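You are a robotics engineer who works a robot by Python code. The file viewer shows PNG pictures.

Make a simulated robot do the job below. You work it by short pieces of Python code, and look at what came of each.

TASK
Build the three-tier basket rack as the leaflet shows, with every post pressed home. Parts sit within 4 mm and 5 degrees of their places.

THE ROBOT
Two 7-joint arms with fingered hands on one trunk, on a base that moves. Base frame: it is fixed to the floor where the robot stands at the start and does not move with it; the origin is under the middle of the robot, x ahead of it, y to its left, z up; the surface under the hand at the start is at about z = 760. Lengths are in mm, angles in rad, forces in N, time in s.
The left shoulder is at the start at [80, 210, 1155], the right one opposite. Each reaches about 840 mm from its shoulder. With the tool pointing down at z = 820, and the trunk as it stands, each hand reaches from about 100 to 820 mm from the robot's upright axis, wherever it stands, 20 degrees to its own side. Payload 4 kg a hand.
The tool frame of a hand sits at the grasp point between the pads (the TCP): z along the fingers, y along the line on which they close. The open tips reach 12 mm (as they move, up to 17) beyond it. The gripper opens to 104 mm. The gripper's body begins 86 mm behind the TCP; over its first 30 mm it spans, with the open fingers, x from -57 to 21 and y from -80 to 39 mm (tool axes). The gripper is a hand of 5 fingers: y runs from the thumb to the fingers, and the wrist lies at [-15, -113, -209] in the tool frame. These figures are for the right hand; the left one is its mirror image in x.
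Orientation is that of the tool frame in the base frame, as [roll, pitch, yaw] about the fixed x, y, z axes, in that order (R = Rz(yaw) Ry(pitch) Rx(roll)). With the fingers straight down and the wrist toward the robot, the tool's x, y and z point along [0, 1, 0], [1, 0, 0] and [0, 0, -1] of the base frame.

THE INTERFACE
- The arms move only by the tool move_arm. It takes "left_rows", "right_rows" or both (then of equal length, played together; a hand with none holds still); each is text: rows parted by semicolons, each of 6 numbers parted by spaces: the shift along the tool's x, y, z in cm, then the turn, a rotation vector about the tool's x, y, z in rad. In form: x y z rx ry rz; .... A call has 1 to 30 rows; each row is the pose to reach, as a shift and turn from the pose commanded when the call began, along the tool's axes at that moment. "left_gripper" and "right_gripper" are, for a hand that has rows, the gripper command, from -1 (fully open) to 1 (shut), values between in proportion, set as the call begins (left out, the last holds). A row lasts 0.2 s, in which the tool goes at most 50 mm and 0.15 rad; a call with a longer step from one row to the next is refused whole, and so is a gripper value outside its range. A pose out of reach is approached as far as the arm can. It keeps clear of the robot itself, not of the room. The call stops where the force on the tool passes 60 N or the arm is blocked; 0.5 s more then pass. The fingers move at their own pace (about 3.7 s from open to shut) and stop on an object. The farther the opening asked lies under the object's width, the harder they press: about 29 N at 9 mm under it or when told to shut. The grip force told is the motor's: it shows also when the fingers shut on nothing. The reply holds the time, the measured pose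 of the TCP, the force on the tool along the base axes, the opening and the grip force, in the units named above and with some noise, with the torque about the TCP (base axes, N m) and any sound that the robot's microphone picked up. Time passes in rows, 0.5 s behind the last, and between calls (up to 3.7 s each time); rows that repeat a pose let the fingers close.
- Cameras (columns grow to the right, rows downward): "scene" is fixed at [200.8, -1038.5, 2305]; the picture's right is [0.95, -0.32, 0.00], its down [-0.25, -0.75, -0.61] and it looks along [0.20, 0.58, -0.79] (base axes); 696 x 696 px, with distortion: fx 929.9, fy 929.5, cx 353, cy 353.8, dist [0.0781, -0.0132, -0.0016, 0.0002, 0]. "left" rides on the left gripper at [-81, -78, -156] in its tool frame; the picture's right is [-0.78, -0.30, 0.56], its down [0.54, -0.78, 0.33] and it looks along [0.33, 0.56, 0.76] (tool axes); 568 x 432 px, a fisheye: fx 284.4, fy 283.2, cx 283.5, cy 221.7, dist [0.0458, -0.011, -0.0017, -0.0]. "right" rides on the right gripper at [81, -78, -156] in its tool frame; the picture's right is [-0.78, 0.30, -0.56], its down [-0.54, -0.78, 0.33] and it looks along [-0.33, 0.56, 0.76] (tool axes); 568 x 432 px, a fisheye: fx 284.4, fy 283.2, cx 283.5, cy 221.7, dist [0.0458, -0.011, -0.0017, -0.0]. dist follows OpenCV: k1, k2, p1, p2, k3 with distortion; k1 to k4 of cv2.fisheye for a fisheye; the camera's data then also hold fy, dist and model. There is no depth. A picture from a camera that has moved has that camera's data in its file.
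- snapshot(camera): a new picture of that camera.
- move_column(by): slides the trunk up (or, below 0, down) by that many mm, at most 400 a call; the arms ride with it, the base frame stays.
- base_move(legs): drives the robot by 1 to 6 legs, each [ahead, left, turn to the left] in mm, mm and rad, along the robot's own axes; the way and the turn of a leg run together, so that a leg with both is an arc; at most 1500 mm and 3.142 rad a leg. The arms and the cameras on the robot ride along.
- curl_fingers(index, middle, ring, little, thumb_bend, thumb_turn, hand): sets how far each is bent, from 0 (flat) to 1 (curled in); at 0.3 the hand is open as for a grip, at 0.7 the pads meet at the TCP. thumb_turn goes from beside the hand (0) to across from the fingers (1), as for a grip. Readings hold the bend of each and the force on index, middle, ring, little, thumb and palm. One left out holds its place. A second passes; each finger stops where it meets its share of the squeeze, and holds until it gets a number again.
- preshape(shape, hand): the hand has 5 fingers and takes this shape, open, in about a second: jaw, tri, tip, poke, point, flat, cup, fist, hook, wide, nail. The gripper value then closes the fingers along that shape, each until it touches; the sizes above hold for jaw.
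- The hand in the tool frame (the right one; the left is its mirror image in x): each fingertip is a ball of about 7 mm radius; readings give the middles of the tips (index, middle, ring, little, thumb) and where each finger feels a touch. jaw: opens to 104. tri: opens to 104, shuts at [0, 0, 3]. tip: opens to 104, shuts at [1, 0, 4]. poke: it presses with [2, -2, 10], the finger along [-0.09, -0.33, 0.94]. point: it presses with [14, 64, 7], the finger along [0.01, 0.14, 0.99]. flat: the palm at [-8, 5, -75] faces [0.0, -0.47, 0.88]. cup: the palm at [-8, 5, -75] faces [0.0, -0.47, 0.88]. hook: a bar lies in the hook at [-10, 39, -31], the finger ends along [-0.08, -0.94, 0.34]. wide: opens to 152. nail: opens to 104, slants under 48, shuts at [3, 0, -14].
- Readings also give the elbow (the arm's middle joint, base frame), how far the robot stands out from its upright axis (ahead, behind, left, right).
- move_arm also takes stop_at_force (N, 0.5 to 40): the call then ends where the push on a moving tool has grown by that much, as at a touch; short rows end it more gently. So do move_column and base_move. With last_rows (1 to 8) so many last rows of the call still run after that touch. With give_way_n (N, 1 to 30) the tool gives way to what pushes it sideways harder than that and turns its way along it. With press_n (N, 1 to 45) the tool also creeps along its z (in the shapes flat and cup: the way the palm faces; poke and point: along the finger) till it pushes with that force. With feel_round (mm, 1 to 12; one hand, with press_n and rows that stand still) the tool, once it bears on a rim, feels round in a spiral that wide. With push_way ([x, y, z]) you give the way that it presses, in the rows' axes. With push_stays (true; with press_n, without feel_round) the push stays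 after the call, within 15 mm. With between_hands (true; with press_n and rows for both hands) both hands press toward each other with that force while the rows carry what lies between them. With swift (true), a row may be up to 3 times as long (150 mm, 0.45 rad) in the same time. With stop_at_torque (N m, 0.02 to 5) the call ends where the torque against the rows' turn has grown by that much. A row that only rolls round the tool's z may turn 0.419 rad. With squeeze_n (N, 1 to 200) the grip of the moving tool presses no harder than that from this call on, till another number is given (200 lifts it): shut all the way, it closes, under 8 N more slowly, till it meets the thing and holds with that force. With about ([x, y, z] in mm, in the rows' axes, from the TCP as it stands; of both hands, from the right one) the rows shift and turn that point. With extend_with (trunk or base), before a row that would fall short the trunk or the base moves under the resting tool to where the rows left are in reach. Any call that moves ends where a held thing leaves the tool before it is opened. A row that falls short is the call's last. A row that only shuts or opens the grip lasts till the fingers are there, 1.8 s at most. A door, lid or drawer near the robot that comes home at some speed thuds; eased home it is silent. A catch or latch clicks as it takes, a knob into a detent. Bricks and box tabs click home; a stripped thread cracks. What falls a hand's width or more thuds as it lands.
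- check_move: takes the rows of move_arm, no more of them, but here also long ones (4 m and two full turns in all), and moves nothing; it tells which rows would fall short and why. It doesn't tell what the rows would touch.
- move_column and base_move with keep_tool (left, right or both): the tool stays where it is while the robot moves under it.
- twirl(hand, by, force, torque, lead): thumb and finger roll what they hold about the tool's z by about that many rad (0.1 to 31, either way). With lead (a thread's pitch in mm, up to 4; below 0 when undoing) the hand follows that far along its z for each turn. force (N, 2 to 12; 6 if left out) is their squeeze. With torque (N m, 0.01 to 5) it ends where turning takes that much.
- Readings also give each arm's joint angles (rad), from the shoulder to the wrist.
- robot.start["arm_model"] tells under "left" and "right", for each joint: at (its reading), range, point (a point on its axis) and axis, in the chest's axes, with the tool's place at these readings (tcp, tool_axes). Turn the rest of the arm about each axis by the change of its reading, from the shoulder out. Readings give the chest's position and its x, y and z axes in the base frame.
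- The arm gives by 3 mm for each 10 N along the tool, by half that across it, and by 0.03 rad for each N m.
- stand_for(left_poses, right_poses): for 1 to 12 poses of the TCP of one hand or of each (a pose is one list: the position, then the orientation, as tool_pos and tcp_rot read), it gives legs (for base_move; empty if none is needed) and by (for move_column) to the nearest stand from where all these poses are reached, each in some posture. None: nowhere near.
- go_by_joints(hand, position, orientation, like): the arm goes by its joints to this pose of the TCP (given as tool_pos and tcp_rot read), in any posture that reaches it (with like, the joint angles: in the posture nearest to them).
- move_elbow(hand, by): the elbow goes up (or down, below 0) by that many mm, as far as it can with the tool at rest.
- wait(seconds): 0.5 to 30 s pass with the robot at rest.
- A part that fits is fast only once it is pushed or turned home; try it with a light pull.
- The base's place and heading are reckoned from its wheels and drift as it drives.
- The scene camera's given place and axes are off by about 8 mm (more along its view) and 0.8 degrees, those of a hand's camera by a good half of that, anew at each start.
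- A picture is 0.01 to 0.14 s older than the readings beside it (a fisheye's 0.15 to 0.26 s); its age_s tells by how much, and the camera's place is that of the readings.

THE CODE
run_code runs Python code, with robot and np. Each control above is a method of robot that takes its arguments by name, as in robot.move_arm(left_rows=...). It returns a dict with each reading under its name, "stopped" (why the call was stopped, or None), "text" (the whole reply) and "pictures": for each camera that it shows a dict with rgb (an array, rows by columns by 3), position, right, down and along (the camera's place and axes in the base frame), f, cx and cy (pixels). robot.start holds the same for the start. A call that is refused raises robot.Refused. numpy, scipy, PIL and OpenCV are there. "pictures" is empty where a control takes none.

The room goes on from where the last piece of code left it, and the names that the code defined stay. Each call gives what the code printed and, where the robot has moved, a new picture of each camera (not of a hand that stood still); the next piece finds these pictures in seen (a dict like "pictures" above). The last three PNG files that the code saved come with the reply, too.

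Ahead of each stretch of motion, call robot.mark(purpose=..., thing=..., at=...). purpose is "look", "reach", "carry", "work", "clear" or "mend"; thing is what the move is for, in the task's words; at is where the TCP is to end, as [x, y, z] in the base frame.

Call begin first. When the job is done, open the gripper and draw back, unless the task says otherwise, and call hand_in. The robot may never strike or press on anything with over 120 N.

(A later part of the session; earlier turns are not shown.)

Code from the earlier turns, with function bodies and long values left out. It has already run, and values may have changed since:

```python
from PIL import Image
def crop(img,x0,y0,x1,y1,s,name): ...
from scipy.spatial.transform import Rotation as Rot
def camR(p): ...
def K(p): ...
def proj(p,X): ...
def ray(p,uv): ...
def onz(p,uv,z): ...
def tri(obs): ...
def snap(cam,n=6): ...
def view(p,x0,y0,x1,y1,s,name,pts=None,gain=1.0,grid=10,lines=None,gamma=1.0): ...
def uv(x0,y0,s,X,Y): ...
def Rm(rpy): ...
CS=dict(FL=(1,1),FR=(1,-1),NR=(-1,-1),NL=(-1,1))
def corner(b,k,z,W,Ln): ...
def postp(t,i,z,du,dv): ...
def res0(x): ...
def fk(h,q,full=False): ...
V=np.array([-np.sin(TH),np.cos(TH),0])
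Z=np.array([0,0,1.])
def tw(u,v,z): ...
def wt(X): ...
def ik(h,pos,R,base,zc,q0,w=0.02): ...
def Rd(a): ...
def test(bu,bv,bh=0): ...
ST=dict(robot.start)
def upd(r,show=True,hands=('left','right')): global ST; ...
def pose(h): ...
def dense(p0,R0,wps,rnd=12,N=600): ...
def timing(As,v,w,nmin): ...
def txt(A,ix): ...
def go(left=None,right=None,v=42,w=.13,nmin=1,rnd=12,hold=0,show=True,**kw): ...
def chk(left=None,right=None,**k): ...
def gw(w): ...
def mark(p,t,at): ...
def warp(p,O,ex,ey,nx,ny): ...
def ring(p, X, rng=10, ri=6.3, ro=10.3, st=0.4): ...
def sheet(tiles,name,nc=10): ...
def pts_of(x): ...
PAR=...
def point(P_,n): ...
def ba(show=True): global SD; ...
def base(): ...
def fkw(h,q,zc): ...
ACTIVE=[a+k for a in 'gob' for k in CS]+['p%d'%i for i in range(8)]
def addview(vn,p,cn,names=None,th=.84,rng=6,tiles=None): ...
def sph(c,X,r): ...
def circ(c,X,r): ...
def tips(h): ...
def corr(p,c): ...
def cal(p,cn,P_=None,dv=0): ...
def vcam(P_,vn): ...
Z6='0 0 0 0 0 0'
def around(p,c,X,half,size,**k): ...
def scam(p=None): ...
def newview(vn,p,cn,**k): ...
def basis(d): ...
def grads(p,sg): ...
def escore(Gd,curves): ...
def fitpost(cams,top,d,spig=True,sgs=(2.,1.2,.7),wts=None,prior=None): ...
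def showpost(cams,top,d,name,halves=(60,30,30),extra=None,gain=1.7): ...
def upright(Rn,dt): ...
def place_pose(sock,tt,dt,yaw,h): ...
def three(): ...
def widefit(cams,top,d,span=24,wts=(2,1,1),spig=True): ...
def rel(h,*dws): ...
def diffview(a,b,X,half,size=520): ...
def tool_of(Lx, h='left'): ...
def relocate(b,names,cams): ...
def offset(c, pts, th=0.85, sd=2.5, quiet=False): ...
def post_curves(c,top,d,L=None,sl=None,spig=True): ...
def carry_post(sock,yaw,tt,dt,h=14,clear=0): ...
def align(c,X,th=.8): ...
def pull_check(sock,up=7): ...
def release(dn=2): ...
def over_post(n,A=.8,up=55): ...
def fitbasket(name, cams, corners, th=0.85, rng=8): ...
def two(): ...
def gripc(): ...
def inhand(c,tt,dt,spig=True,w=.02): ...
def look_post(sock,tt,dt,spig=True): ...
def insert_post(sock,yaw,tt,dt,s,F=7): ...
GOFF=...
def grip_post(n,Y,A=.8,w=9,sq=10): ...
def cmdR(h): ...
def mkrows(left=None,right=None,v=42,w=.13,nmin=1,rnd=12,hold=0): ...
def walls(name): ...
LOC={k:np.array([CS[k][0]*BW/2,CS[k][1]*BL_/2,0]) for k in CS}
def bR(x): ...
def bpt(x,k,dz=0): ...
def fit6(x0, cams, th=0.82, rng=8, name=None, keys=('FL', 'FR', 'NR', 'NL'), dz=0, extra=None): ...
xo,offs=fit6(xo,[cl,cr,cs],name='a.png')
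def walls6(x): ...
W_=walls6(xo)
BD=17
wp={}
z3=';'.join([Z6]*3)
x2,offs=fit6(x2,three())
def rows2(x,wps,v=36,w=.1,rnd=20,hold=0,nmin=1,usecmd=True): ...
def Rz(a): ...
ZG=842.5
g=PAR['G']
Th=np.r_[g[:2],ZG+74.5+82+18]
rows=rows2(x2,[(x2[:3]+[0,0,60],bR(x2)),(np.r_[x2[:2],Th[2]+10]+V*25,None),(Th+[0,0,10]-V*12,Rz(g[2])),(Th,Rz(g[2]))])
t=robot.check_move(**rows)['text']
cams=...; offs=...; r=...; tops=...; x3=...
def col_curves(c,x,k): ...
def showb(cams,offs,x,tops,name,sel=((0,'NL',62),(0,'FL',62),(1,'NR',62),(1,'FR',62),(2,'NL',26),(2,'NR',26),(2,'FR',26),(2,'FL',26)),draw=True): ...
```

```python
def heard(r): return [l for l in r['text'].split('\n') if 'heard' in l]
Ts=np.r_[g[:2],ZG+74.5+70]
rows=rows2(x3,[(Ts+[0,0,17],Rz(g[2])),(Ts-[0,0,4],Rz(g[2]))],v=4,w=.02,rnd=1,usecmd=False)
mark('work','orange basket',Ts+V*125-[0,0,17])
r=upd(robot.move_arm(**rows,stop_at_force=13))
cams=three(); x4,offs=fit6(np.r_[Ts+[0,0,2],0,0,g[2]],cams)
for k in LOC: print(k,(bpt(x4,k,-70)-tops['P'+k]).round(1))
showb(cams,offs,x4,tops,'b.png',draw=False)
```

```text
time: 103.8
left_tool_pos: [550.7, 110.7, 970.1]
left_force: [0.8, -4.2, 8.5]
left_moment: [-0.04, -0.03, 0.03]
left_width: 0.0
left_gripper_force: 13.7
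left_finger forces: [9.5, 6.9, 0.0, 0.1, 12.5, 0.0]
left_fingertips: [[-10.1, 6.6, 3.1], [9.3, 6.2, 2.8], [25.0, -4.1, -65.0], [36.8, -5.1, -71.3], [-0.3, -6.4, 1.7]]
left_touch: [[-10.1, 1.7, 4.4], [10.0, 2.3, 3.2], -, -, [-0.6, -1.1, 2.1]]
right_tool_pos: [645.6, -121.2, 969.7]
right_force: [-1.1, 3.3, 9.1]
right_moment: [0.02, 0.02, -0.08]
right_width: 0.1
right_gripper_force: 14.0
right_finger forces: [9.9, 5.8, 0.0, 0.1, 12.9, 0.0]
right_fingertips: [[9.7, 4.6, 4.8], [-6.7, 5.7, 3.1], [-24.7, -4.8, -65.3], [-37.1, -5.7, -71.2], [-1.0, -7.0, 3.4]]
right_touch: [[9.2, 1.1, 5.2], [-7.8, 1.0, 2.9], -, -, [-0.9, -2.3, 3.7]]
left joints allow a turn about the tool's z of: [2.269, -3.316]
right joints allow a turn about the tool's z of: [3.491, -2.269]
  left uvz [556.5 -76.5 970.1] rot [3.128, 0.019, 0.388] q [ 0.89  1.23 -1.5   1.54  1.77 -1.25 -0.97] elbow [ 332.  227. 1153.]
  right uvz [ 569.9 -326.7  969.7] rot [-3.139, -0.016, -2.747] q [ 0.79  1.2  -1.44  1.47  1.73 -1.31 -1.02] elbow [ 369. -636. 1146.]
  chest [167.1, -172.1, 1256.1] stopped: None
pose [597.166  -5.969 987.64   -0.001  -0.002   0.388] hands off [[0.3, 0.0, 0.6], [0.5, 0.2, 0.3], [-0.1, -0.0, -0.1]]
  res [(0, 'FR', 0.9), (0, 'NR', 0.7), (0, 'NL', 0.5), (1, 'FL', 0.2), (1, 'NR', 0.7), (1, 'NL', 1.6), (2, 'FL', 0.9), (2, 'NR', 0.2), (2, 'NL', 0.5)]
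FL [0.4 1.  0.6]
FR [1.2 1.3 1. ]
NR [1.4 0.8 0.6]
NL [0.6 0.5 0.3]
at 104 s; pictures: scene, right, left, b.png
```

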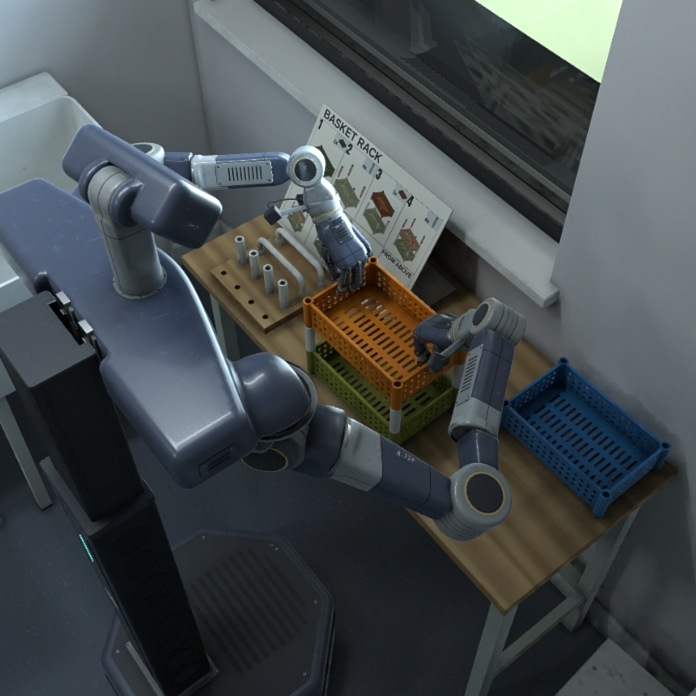

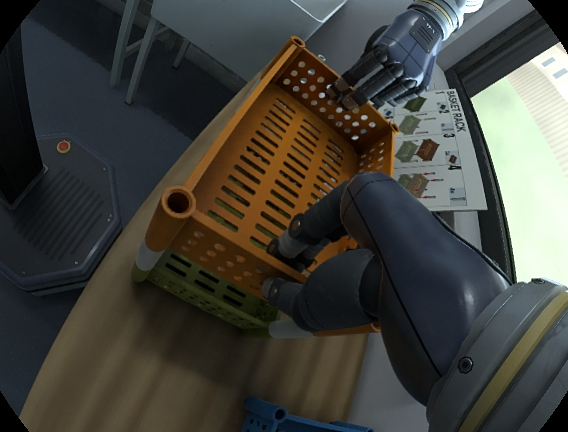

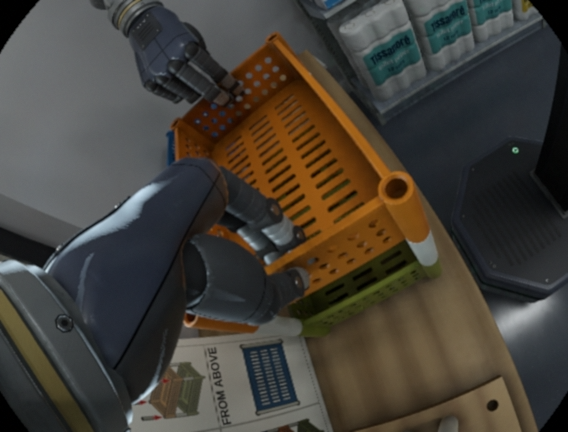

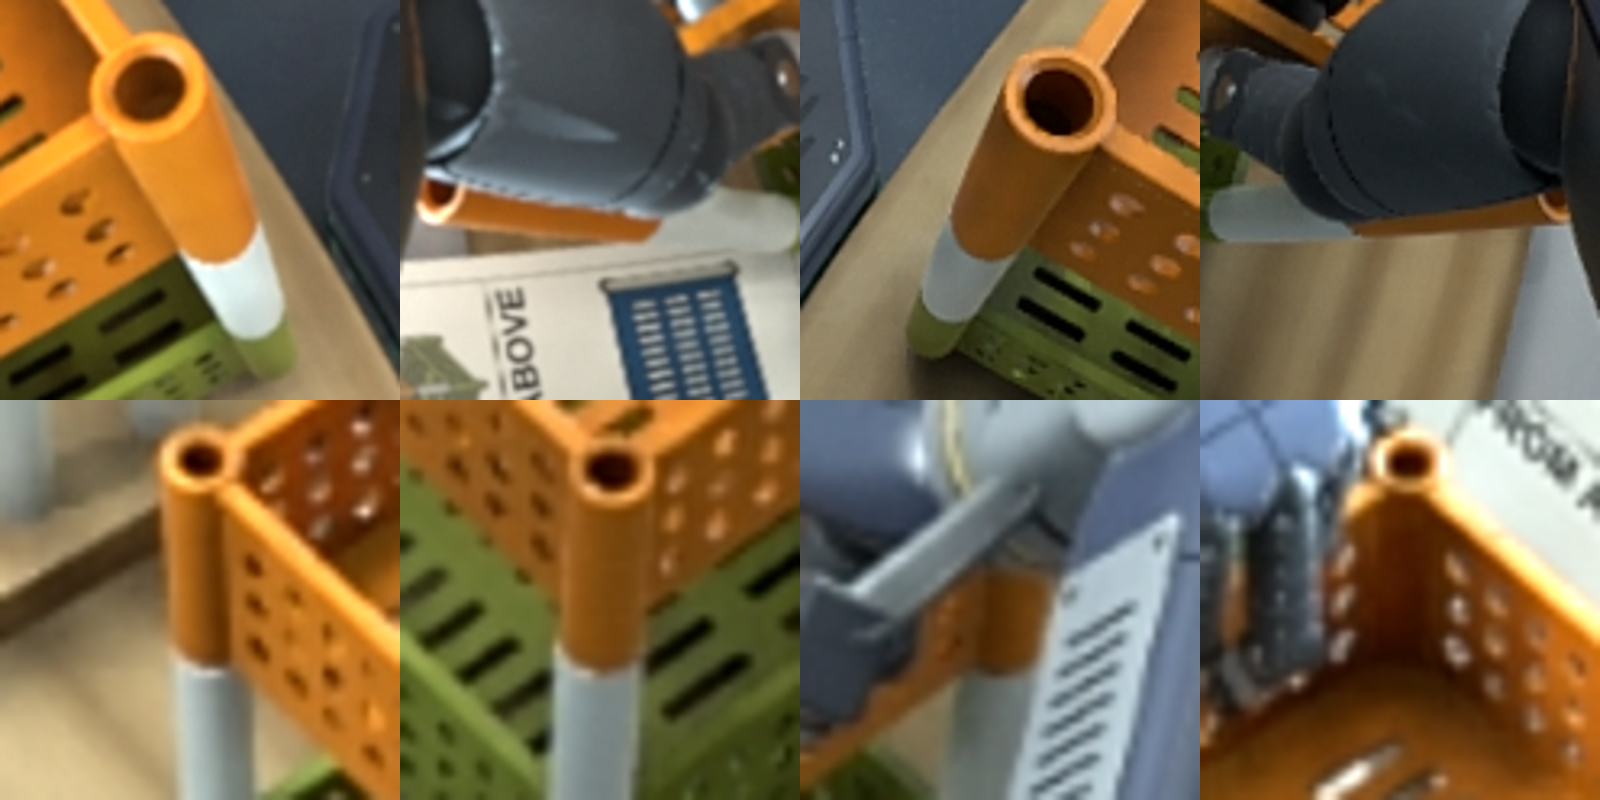

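```python
def both(*dws,**kw): return upd(robot.move_arm(left_rows=rel('left',*dws),right_rows=rel('right',*dws),**kw),show=False)
def brief(r): print(r['time'],[(h,r[h+'_tool_pos'],r.get(h+'_mean force',r[h+'_force']),r[h+'_gripper_force']) for h in ('left','right')],heard(r),r['stopped'])
mark('work','orange basket',Ts+V*125-[0,0,19])
r=both((0,0,-1),(0,0,-2),(0,0,-3),(0,0,-4),(0,0,-5),(0,0,-5),(0,0,-5),squeeze_n=22); brief(r)
cams=three(); x4,offs=fit6(x4,cams)
for k in LOC: print(k,(bpt(x4,k,-70)-tops['P'+k]).round(1))
showb(cams,offs,x4,tops,'b.png',draw=False)
```

```text
105.5 [('left', [551.8, 109.8, 968.3], [0.89, -1.22, 18.35], 22.0), ('right', [646.4, -121.3, 967.3], [-1.79, 0.43, 16.2], 21.9)] [] None
pose [597.455  -5.922 987.818  -0.002  -0.002   0.388] hands off [[0.1, -0.6, -0.1], [-1.3, -0.4, -0.3], [0.1, 0.1, 0.0]]
  res [(0, 'FR', 0.4), (0, 'NR', 0.4), (0, 'NL', 0.0), (1, 'FL', 0.5), (1, 'NR', 0.2), (1, 'NL', 0.4), (2, 'FL', 0.5), (2, 'NR', 0.3), (2, 'NL', 0.7)]
FL [0.7 1.  0.7]
FR [1.6 1.3 1.3]
NR [1.8 0.8 0.9]
NL [1.  0.5 0.4]
at 106 s; pictures: scene, b.png
```

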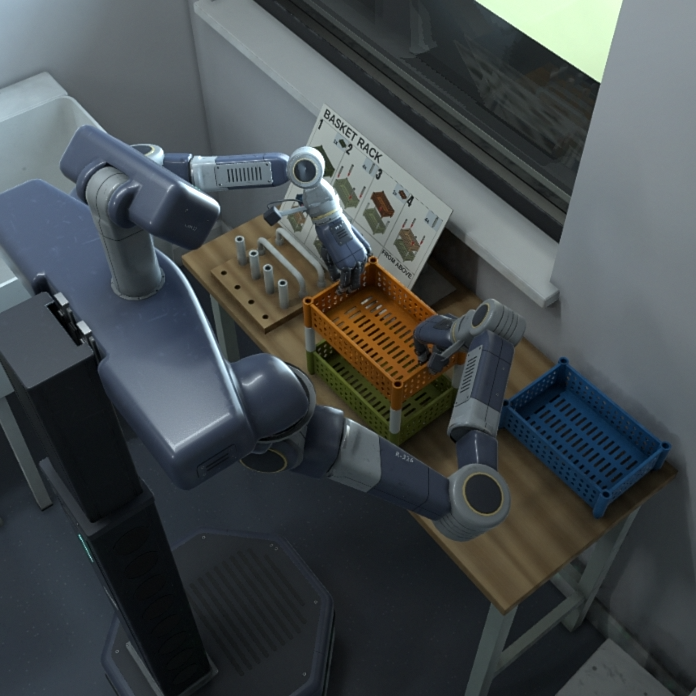

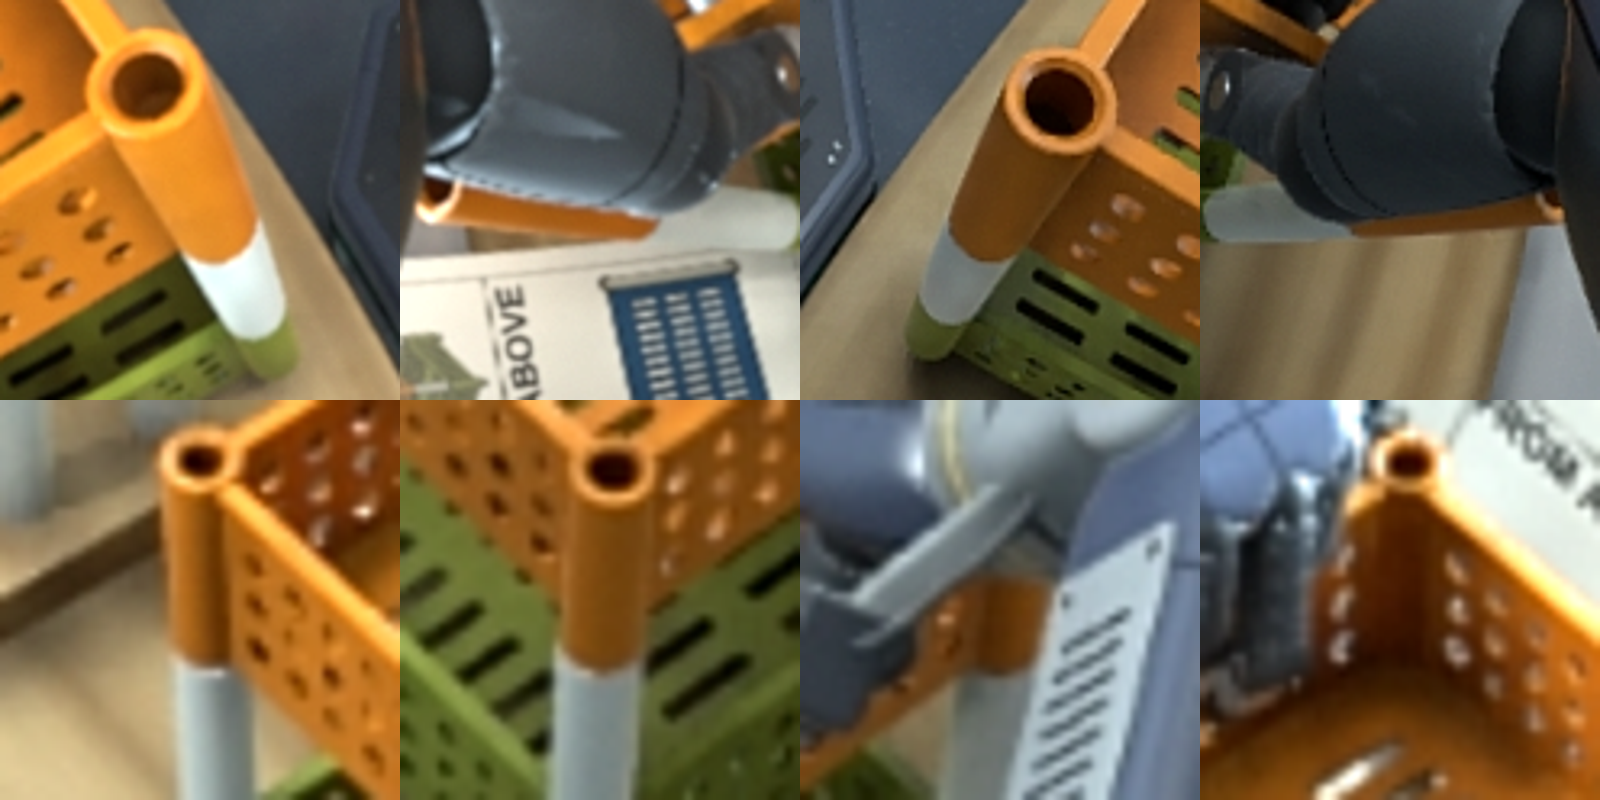

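```python
a=cams
mark('work','orange basket',Ts+V*125-[0,0,14])
r=both((0,0,4),(0,0,8),(0,0,11.5),(0,0,11.5),(0,0,11.5),(0,0,11.5),squeeze_n=14); brief(r)
b=three(); x5,offs=fit6(x4+[0,0,3,0,0,0],b)
for k in LOC: print(k,(bpt(x5,k,-70)-tops['P'+k]).round(1))
Image.fromarray(diffview(a[2],b[2],np.r_[g[:2],870],115,1100)).save('a.png')
showb(b,offs,x5,tops,'b.png',draw=False)
```

```text
107.0 [('left', [550.6, 110.0, 972.2], [0.95, -3.47, -0.9], 14.3), ('right', [647.2, -120.6, 971.1], [-0.96, 3.83, -0.81], 14.4)] [] None
pose [597.864  -5.463 989.204  -0.004   0.011   0.382] hands off [[-0.4, 0.2, -0.9], [-1.5, -1.3, 0.5], [0.2, 0.1, 0.0]]
  res [(0, 'FR', 0.5), (0, 'NR', 2.4), (0, 'NL', 0.5), (1, 'FL', 0.8), (1, 'NR', 0.3), (1, 'NL', 0.6), (2, 'FL', 1.0), (2, 'NR', 0.7), (2, 'NL', 0.7)]
FL [1.1 0.9 0.9]
FR [0.6 0.6 1.7]
NR [0.5 1.  3.5]
NL [1.  1.2 2.7]
at 107 s; pictures: scene, right, a.png, b.png
```

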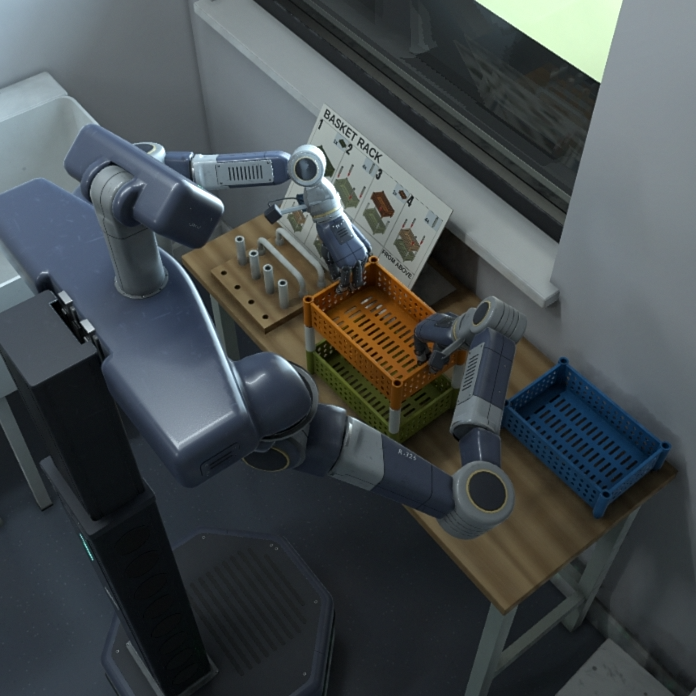

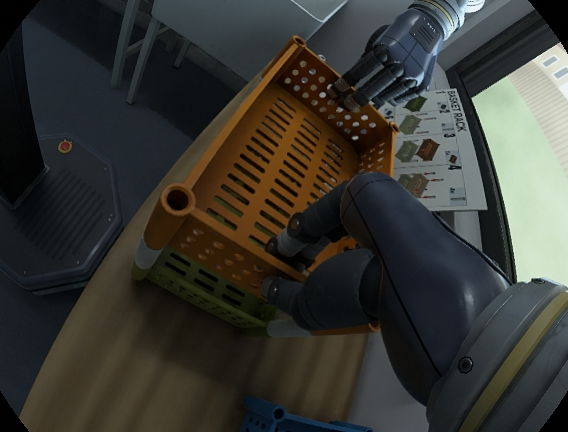

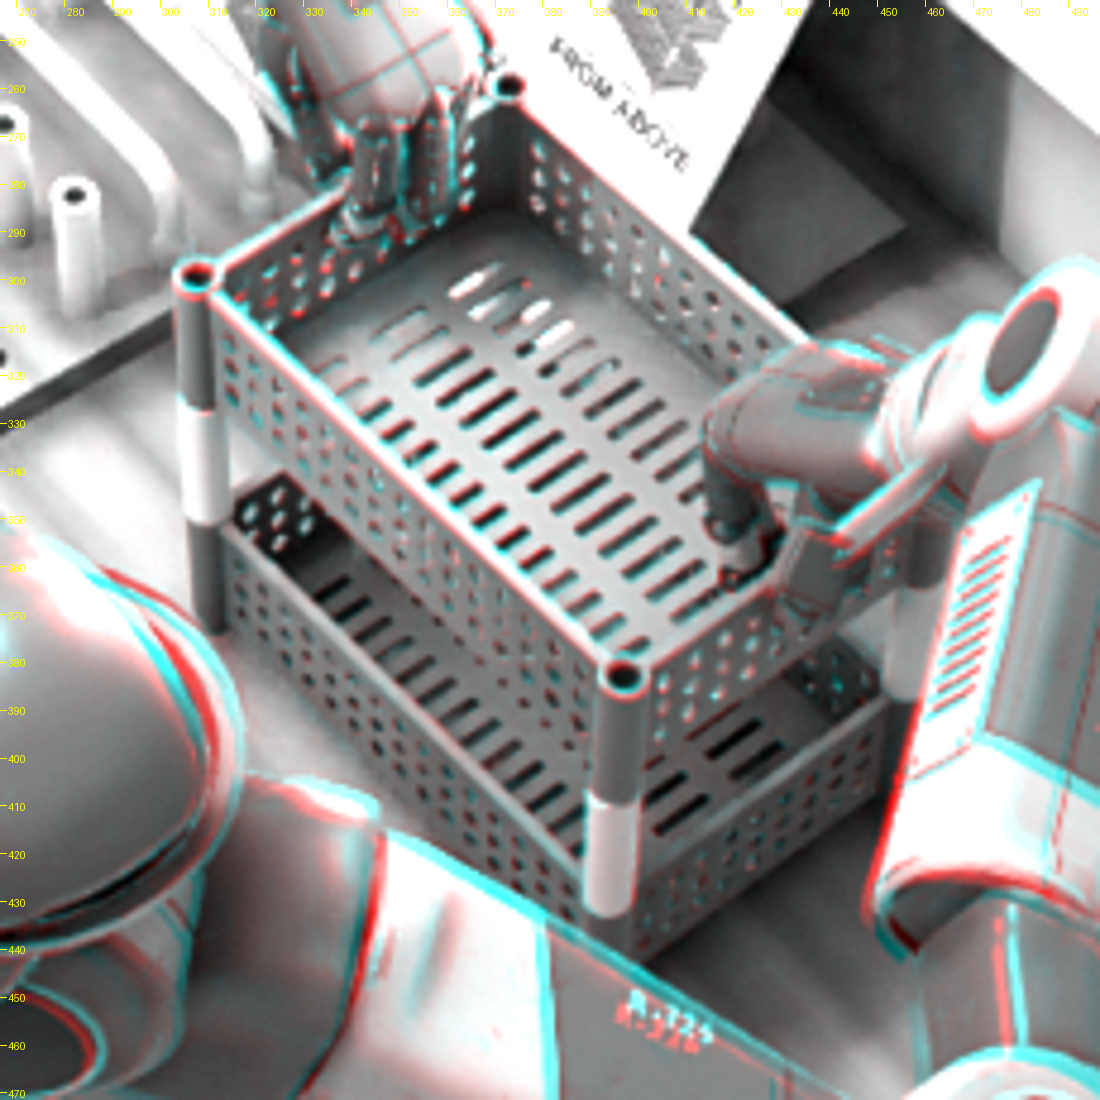

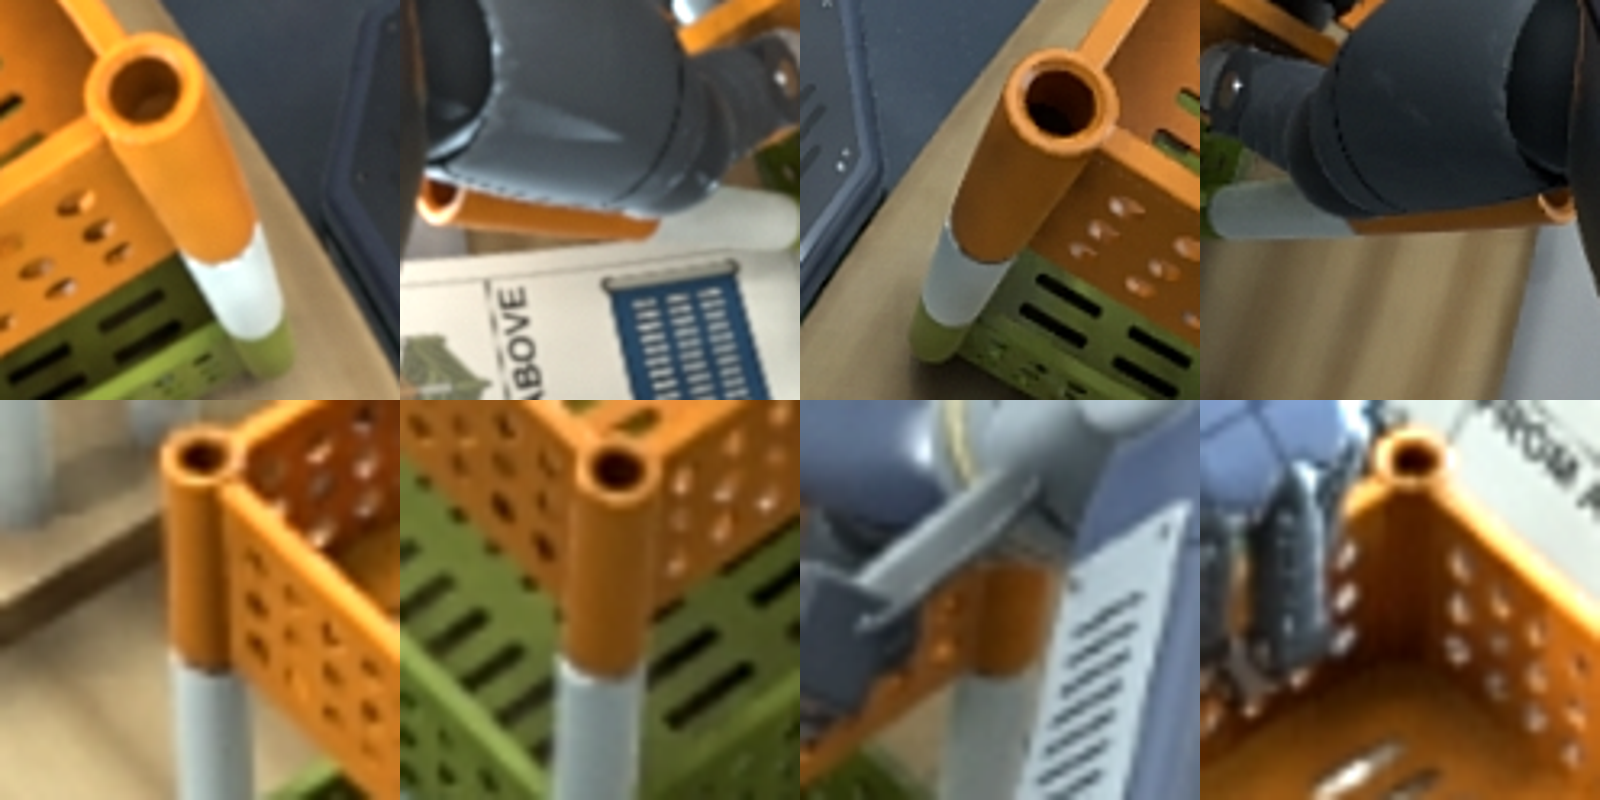

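```python
mark('work','orange basket',Ts+V*125-[0,0,19])
seq=[(0,0,z) for z in (4,9,12.5,13,11,7,3,0,-3,-6,-9,-12,-14,-15,-15,-15,-15)]
r=both(*seq,squeeze_n=29); brief(r); print(r['left_fingertips'],r['right_fingertips'])
cams=three(); x6,offs=fit6(x4,cams)
for k in LOC: print(k,(bpt(x6,k,-70)-tops['P'+k]).round(1))
showb(cams,offs,x6,tops,'b.png',draw=False)
Image.fromarray(diffview(a[2],cams[2],np.r_[g[:2],870],115,900)).save('a.png')
```

```text
110.5 [('left', [551.1, 110.5, 968.8], [0.41, 2.52, 24.69], 29.0), ('right', [645.0, -120.5, 966.6], [1.02, -1.46, 24.47], 28.8)] [] None
[[-9.3, 5.9, 4.4], [8.1, 5.9, 2.2], [25.0, -4.1, -65.0], [37.3, -4.9, -70.6], [-1.0, -5.4, 1.9]] [[8.6, 4.8, 5.3], [-8.4, 4.7, 2.2], [-24.7, -4.8, -65.3], [-37.1, -5.7, -71.2], [0.3, -6.8, 3.1]]
pose [597.035  -5.516 987.554  -0.002  -0.004   0.381] hands off [[1.1, -0.7, 0.3], [-1.7, -0.3, 0.0], [0.1, 0.1, -0.0]]
  res [(0, 'FR', 1.0), (0, 'NR', 0.8), (0, 'NL', 0.5), (1, 'FL', 0.2), (1, 'NR', 0.4), (1, 'NL', 0.8), (2, 'FL', 0.9), (2, 'NR', 0.6), (2, 'NL', 1.3)]
FL [1.4 1.3 0.7]
FR [0.6 0.9 1.1]
NR [0.4 1.5 0.4]
NL [1.2 1.8 0. ]
at 111 s; pictures: scene, right, left, b.png, a.png
```

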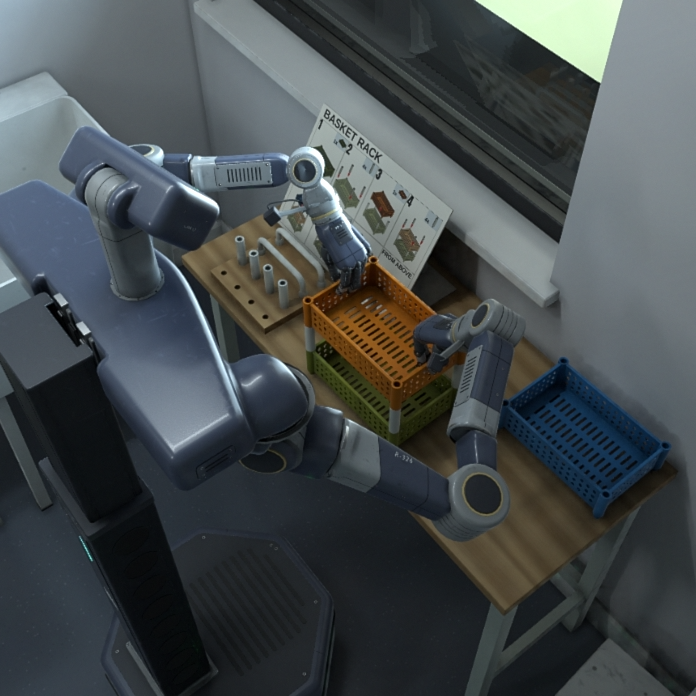

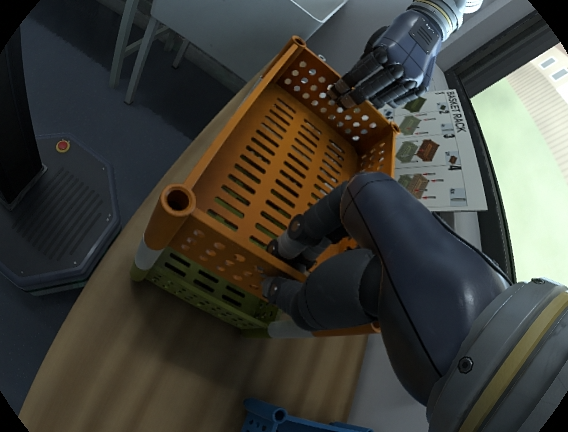

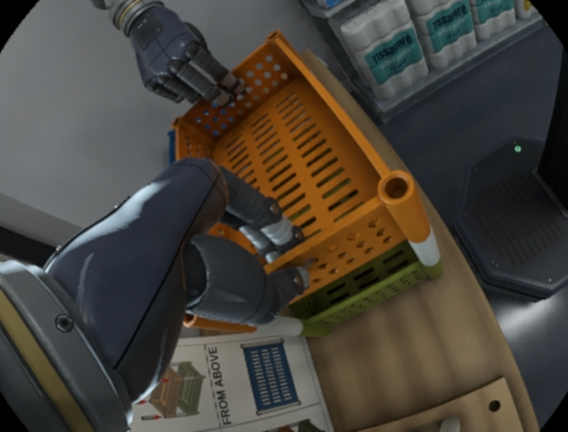

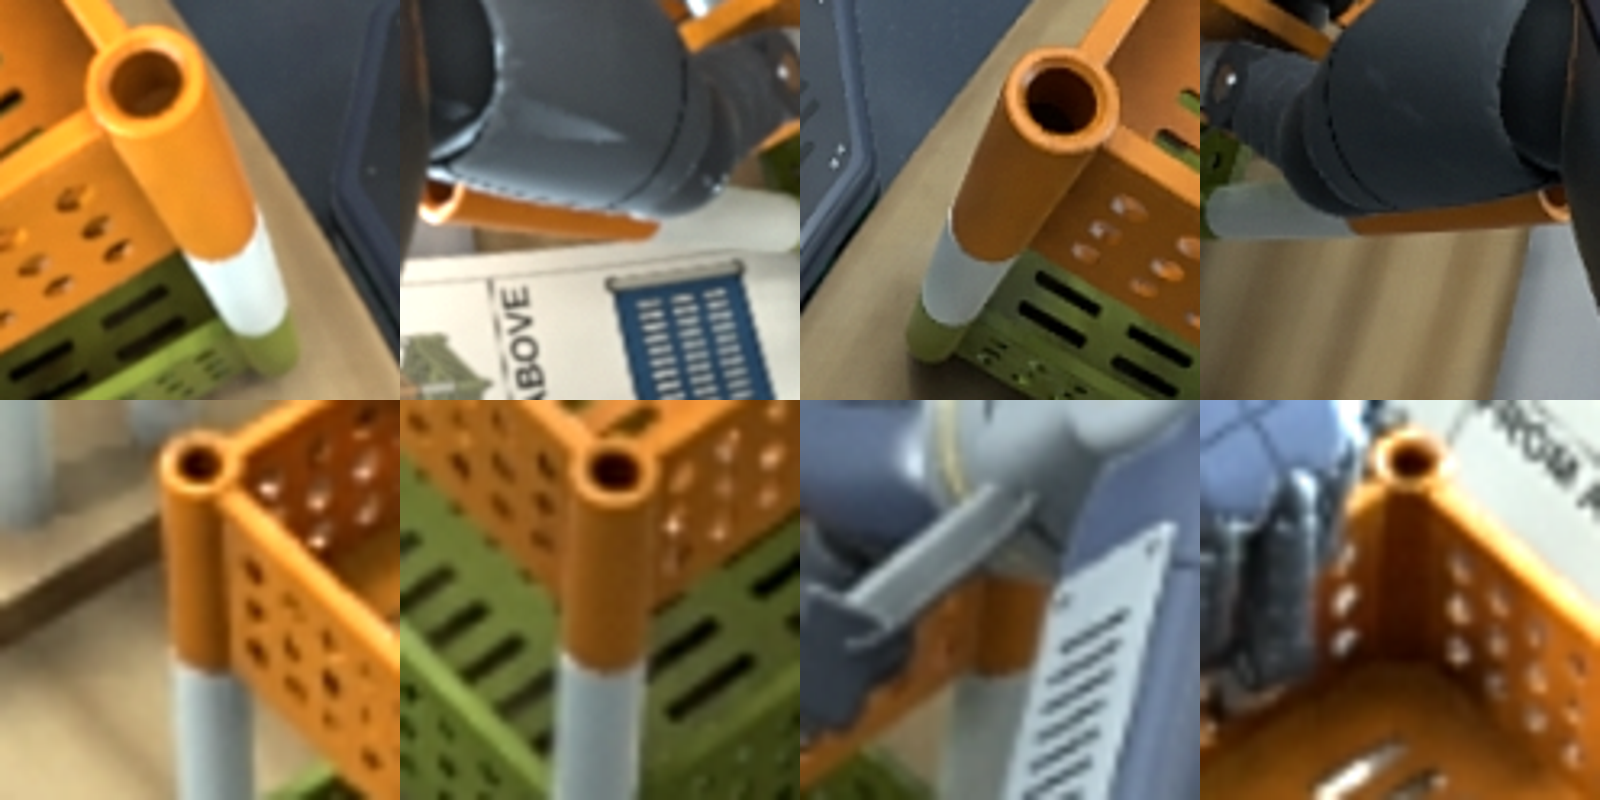

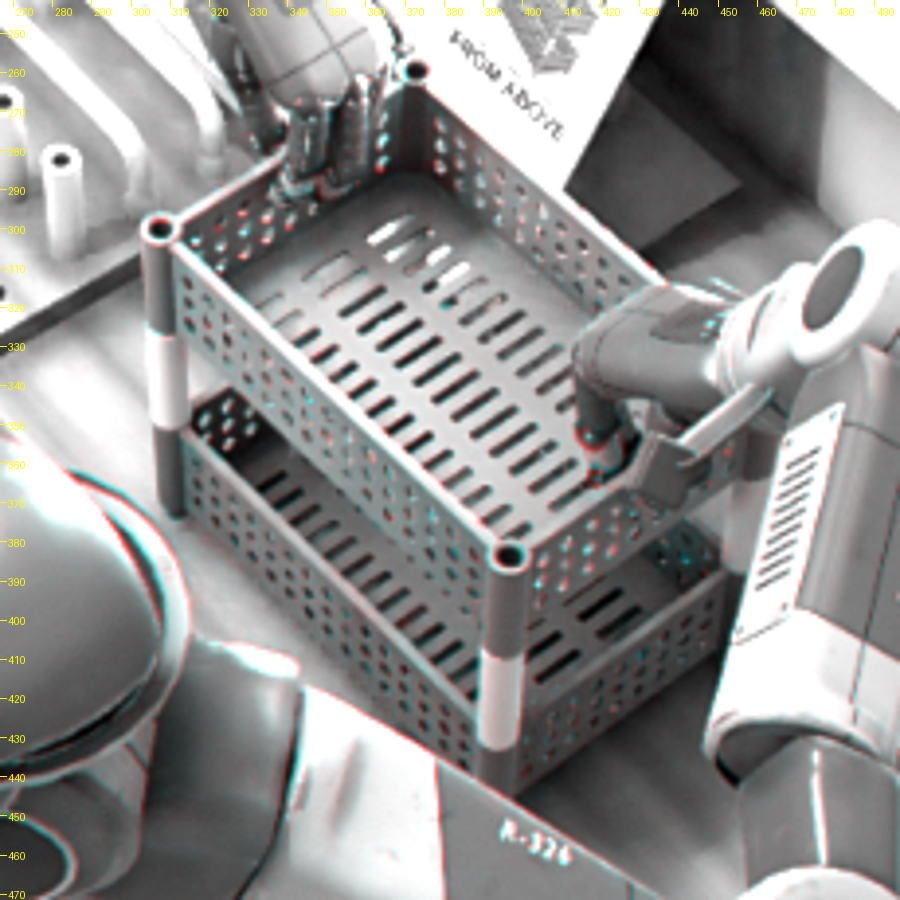

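```python
mark('clear','orange basket',pose('left')[0]+[0,0,50])
r=both((0,0,5),(0,0,9.5),(0,0,11)); brief(r)
r=upd(robot.move_arm(left_rows=z3,right_rows=z3,left_gripper=gw(38),right_gripper=gw(32)),show=False); brief(r)
x7,offs=fit6(x6,three())
for zc in (1255,1320):
    for n,a,dz in [('GNL',0,200),('GNL',0,255),('GFL',0,255),('GFR',-.45,255),('GNR',-.45,255)]:
        q,e,er,pts=ik('left',point(PAR,n)+[0,0,dz],Rd(a),base(),zc,np.array([.8,1.3,-1.5,1.9,.6,-1.4,1.1])); print(zc,n,dz,q.round(2),round(e,1),wt(pts[3]).round(0))
    for h,pp,a in [('left',(555,-77,1155),-1.52),('right',(568,-327,1155),1.62),('left',(568,-327,1200),-1.52)]:
        q,e,er,pts=ik(h,tw(*pp),Rd(a),base(),zc,np.array([.8,1.4,-1.4,1.6,1.7,-1.3,-.9])); print(zc,h,pp,q.round(2),round(e,1),wt(pts[3]).round(0))
```

```text
111.3 [('left', [551.0, 111.2, 970.7], [1.0, -0.7, 3.6], 29.5), ('right', [646.5, -121.8, 969.9], [-1.6, -0.5, 3.5], 28.8)] [] None
114.3 [('left', [550.9, 111.1, 970.7], [0.03, 0.01, -0.14], 0.1), ('right', [645.8, -121.1, 967.8], [-0.04, 0.01, 0.01], 0.1)] [] None
pose [597.011  -5.246 987.119  -0.001  -0.003   0.382] hands off [[-0.1, -0.7, -0.7], [-1.7, -0.3, 0.6], [0.2, 0.1, 0.0]]
  res [(0, 'FR', 0.2), (0, 'NR', 0.8), (0, 'NL', 0.4), (1, 'FL', 1.3), (1, 'NR', 0.3), (1, 'NL', 0.5), (2, 'FL', 0.7), (2, 'NR', 0.6), (2, 'NL', 1.2)]
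1255 GNL 200 [ 0.85  1.29 -1.46  2.36  0.79 -1.73  1.32] 0.0 [ 351.  222. 1168.]
1255 GNL 255 [ 0.79  1.44 -1.22  2.33  1.06 -1.82  1.33] 0.0 [ 371.  217. 1209.]
1255 GFL 255 [ 0.68  1.45 -1.27  1.76  0.96 -1.53  0.96] 0.0 [ 394.  196. 1211.]
1255 GFR 255 [ 0.02  1.51 -1.29  1.3   0.98 -1.36  0.78] 0.0 [ 476.   20. 1229.]
1255 GNR 255 [-0.01  1.5  -1.31  1.81  0.94 -1.65  1.24] 0.0 [ 477.    9. 1229.]
1255 left (555, -77, 1155) [ 0.83  1.57 -1.16  1.53  2.02 -1.51 -0.75] 0.0 [ 364.  227. 1245.]
1255 right (568, -327, 1155) [ 0.73  1.58 -1.18  1.46  2.02 -1.53 -0.79] 0.0 [ 397. -640. 1248.]
1255 left (568, -327, 1200) [ 0.12  1.76 -1.25  1.19  1.89 -1.34 -0.4 ] 0.0 [ 469.   47. 1304.]
1320 GNL 200 [ 0.94  1.15 -1.77  2.32  0.5  -1.57  1.33] 0.0 [ 323.  227. 1201.]
1320 GNL 255 [ 0.86  1.26 -1.51  2.36  0.75 -1.7   1.32] 0.0 [ 346.  223. 1227.]
1320 GFL 255 [ 0.72  1.32 -1.41  1.78  0.82 -1.42  0.99] 0.0 [ 381.  199. 1242.]
1320 GFR 255 [ 0.04  1.39 -1.37  1.32  0.88 -1.25  0.83] 0.0 [ 471.   26. 1260.]
1320 GNR 255 [ 0.01  1.34 -1.43  1.82  0.76 -1.57  1.26] 0.0 [ 469.   16. 1248.]
1320 left (555, -77, 1155) [ 0.87  1.44 -1.27  1.59  1.91 -1.42 -0.81] 0.0 [ 353.  231. 1274.]
1320 right (568, -327, 1155) [ 0.76  1.45 -1.28  1.52  1.92 -1.43 -0.85] 0.0 [ 388. -646. 1276.]
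1320 left (568, -327, 1200) [ 0.15  1.62 -1.31  1.28  1.79 -1.24 -0.4 ] 0.0 [ 471.   57. 1330.]
at 114 s; pictures: scene, right, left
```

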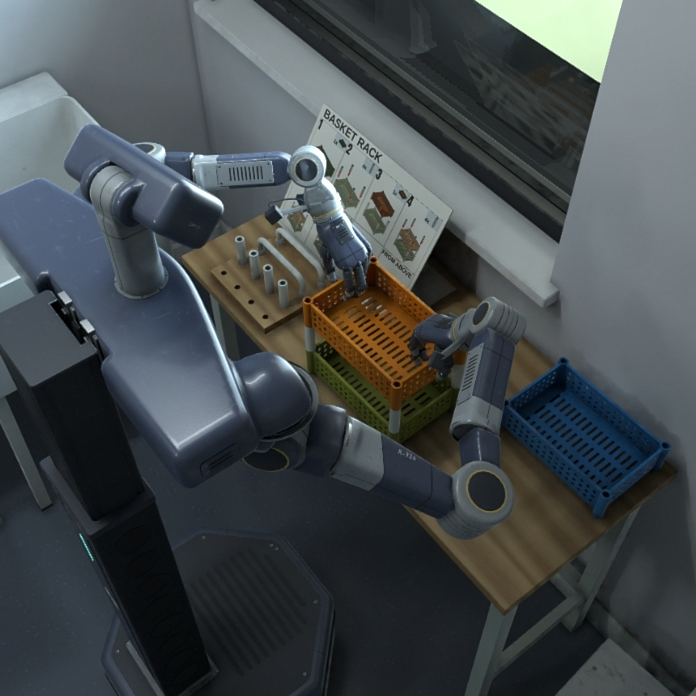

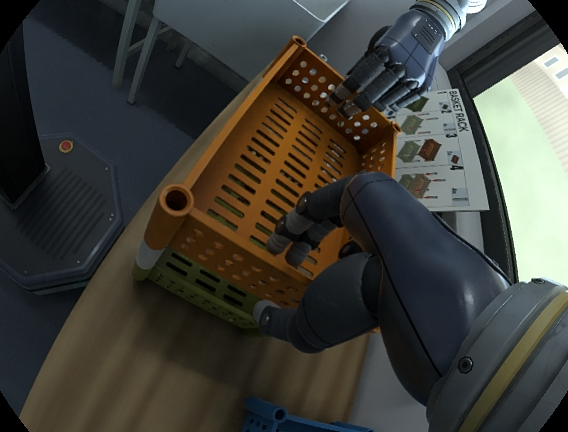

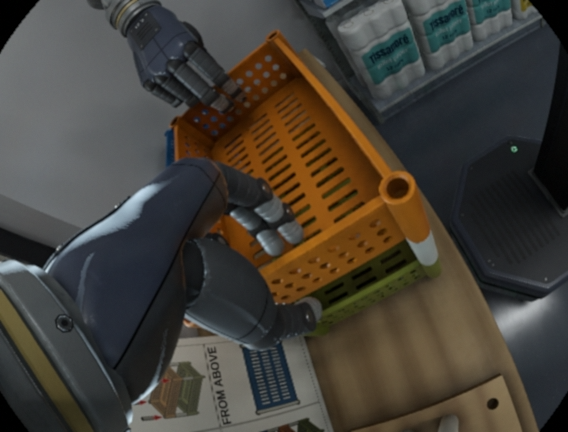

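```python
PAR['O']=np.r_[x7[:2],x7[5],987.3]
A=.3; X=point(PAR,'p7'); H=X-Rd(A)@GOFF+[0,0,22]
p,R=pose('left'); pr,Rr=pose('right'); PK=tw(560,-640,1190)
lw=[(p+[0,0,36],R),(p+[0,0,56]+V*5,None),(np.r_[H[:2],1015],None),(H+[0,0,20],Rd(A)),(H,Rd(A))]
rw=[(pr+[0,0,45],Rr),(pr+[0,0,80]-V*8,None),(PK,Rd(1.6))]
rows=mkrows(left=lw,right=rw,rnd=10); t=robot.check_move(**rows)['text']; print(t[:120])
if t.startswith('every row'):
    mark('reach','post',H-[0,0,40])
    r=upd(robot.move_arm(**rows),show=False); brief(r); print(pose('left')[0]-H)
    c=cal(snap('left',4),'left'); s,Ys=offset(c,{m:point(PAR,m) for m in ACTIVE if m[0]=='p'}); Y=Ys['p7']
    fitbasket('O',two(),dict(FL=0,NL=0,NR=0,FR=0))
```

```text
every row is in reach
left fingertips at the last pose, as now bent (base frame): [[493.0, 262.0, 868.0], [483.0, 276.0,
118.2 [('left', [467.5, 253.1, 872.9], [0.8, 0.4, 0.1], 0.0), ('right', [741.3, -421.9, 1188.6], [-0.3, 0.1, -1.2], 0.0)] [] None
[ 1.2976 -1.7644 -1.9797]
offset [-0.69 -0.96 -0.66] [('p7', [-0.8, -1.4])] res [-0. -0.]
O [597.007  -5.556   0.382 987.3  ] moved [-0.004 -0.31  -0.   ] [('r', 'FL', [0.1, 0.0]), ('r', 'NL', [-0.0, -0.1]), ('r', 'NR', [-0.1, -0.2]), ('r', 'FR', [-0.1, 0.2]), ('f', 'NR', [1.2, 0.8]), ('f', 'FR', [1.0, 0.4])]
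at 118 s; pictures: scene, right, left
```

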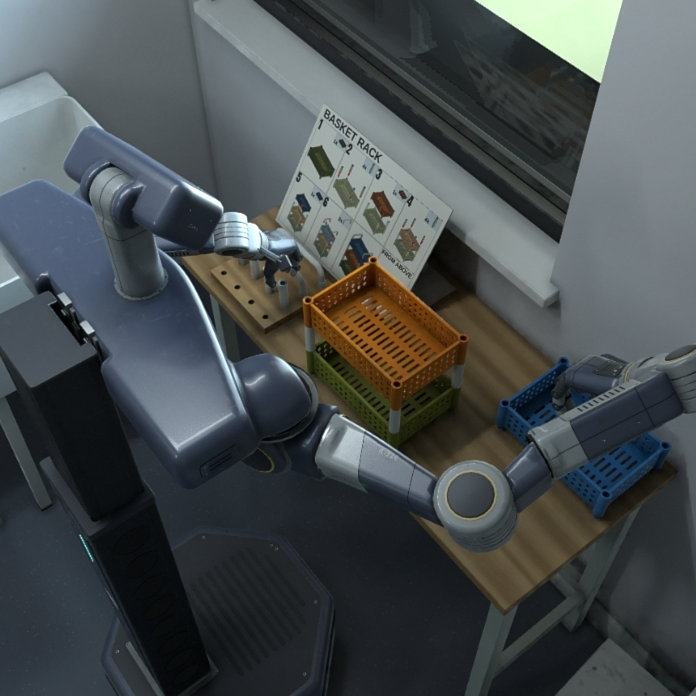

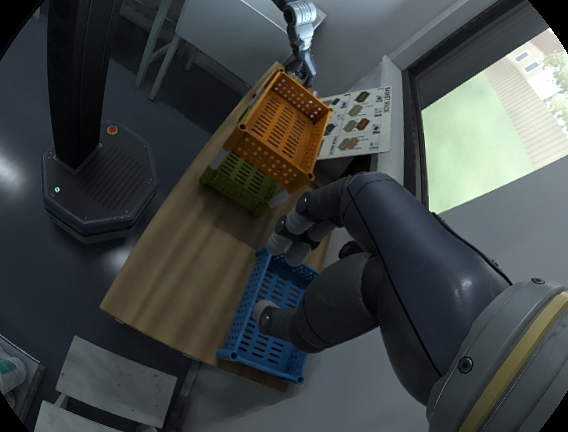

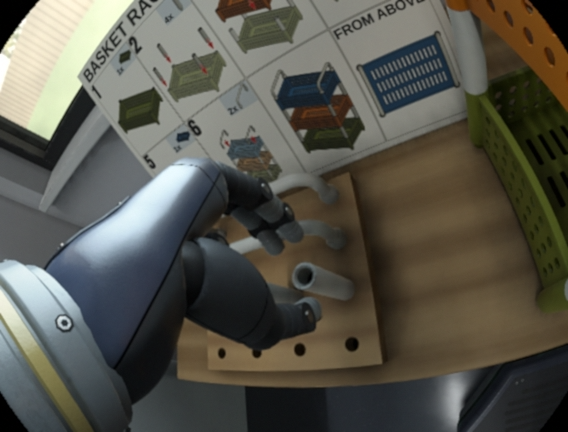

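```python
tt,dt=grip_post('p7',Y,A=.3)
if ST['left_gripper_force']>4 and abs(dt[2])>.995:
    sock=point(PAR,'OFR'); tt,dt,s=carry_post(sock,-.45,tt,dt,h=17)
```

```text
down [ -1.6315   1.8735 -19.5094] [0.0, -0.4, 0.1] [0.0, 0.1, 0.1, 0.0, 0.0, 0.0]
grip 15.3 7.1 [3.0, 1.8, 0.0, 0.0, 5.1, 0.0] [[-8.9, 13.8, 4.1], [7.9, 13.3, 3.1], [23.3, -7.1, -63.7], [36.2, -6.7, -67.6], [-0.5, -14.0, 3.0]]
in hand [ -0.6783   0.6388 -22.1803] [-0.0051  0.002   1.    ]
time: 126.4
left_tool_pos: [717.7, -91.9, 1068.9]
left_force: [0.6, 0.2, -0.7]
left_moment: [0.0, -0.02, 0.0]
left_width: 13.8
left_gripper_force: 7.2
left_finger forces: [4.0, 2.1, 0.1, 0.1, 5.6, 0.0]
left_fingertips: [[-9.0, 13.7, 3.0], [8.5, 13.5, 3.2], [25.3, -5.3, -64.9], [37.3, -4.9, -70.6], [-0.5, -14.0, 3.0]]
left_touch: [[-5.6, 9.0, 4.3], [4.5, 8.7, 3.5], -, -, [-0.4, -8.1, 3.4]]
left joints allow a turn about the tool's z of: [1.745, -1.745]
  left uvz [ 647.6 -322.7 1068.9] rot [-3.133, -0.009, 1.452] q [ 0.03  1.49 -1.37  1.31  0.97 -1.3   0.81] elbow [ 473.   28. 1226.]
  chest [168.2, -172.6, 1255.5] stopped: None
[-0.2  0.3] 0.91 | [0.3 0.1] 0.96 | 
tool [  0.0471   0.8204 -21.7115] [-0.0114 -0.0077  0.9999] hand off [ 0.  -2.2 -1.4] world d [-0.0165 -0.0005 -0.9999] tip-sock [-0.3 -2.8 15.5]
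at 126 s; pictures: scene, left, a.png
```

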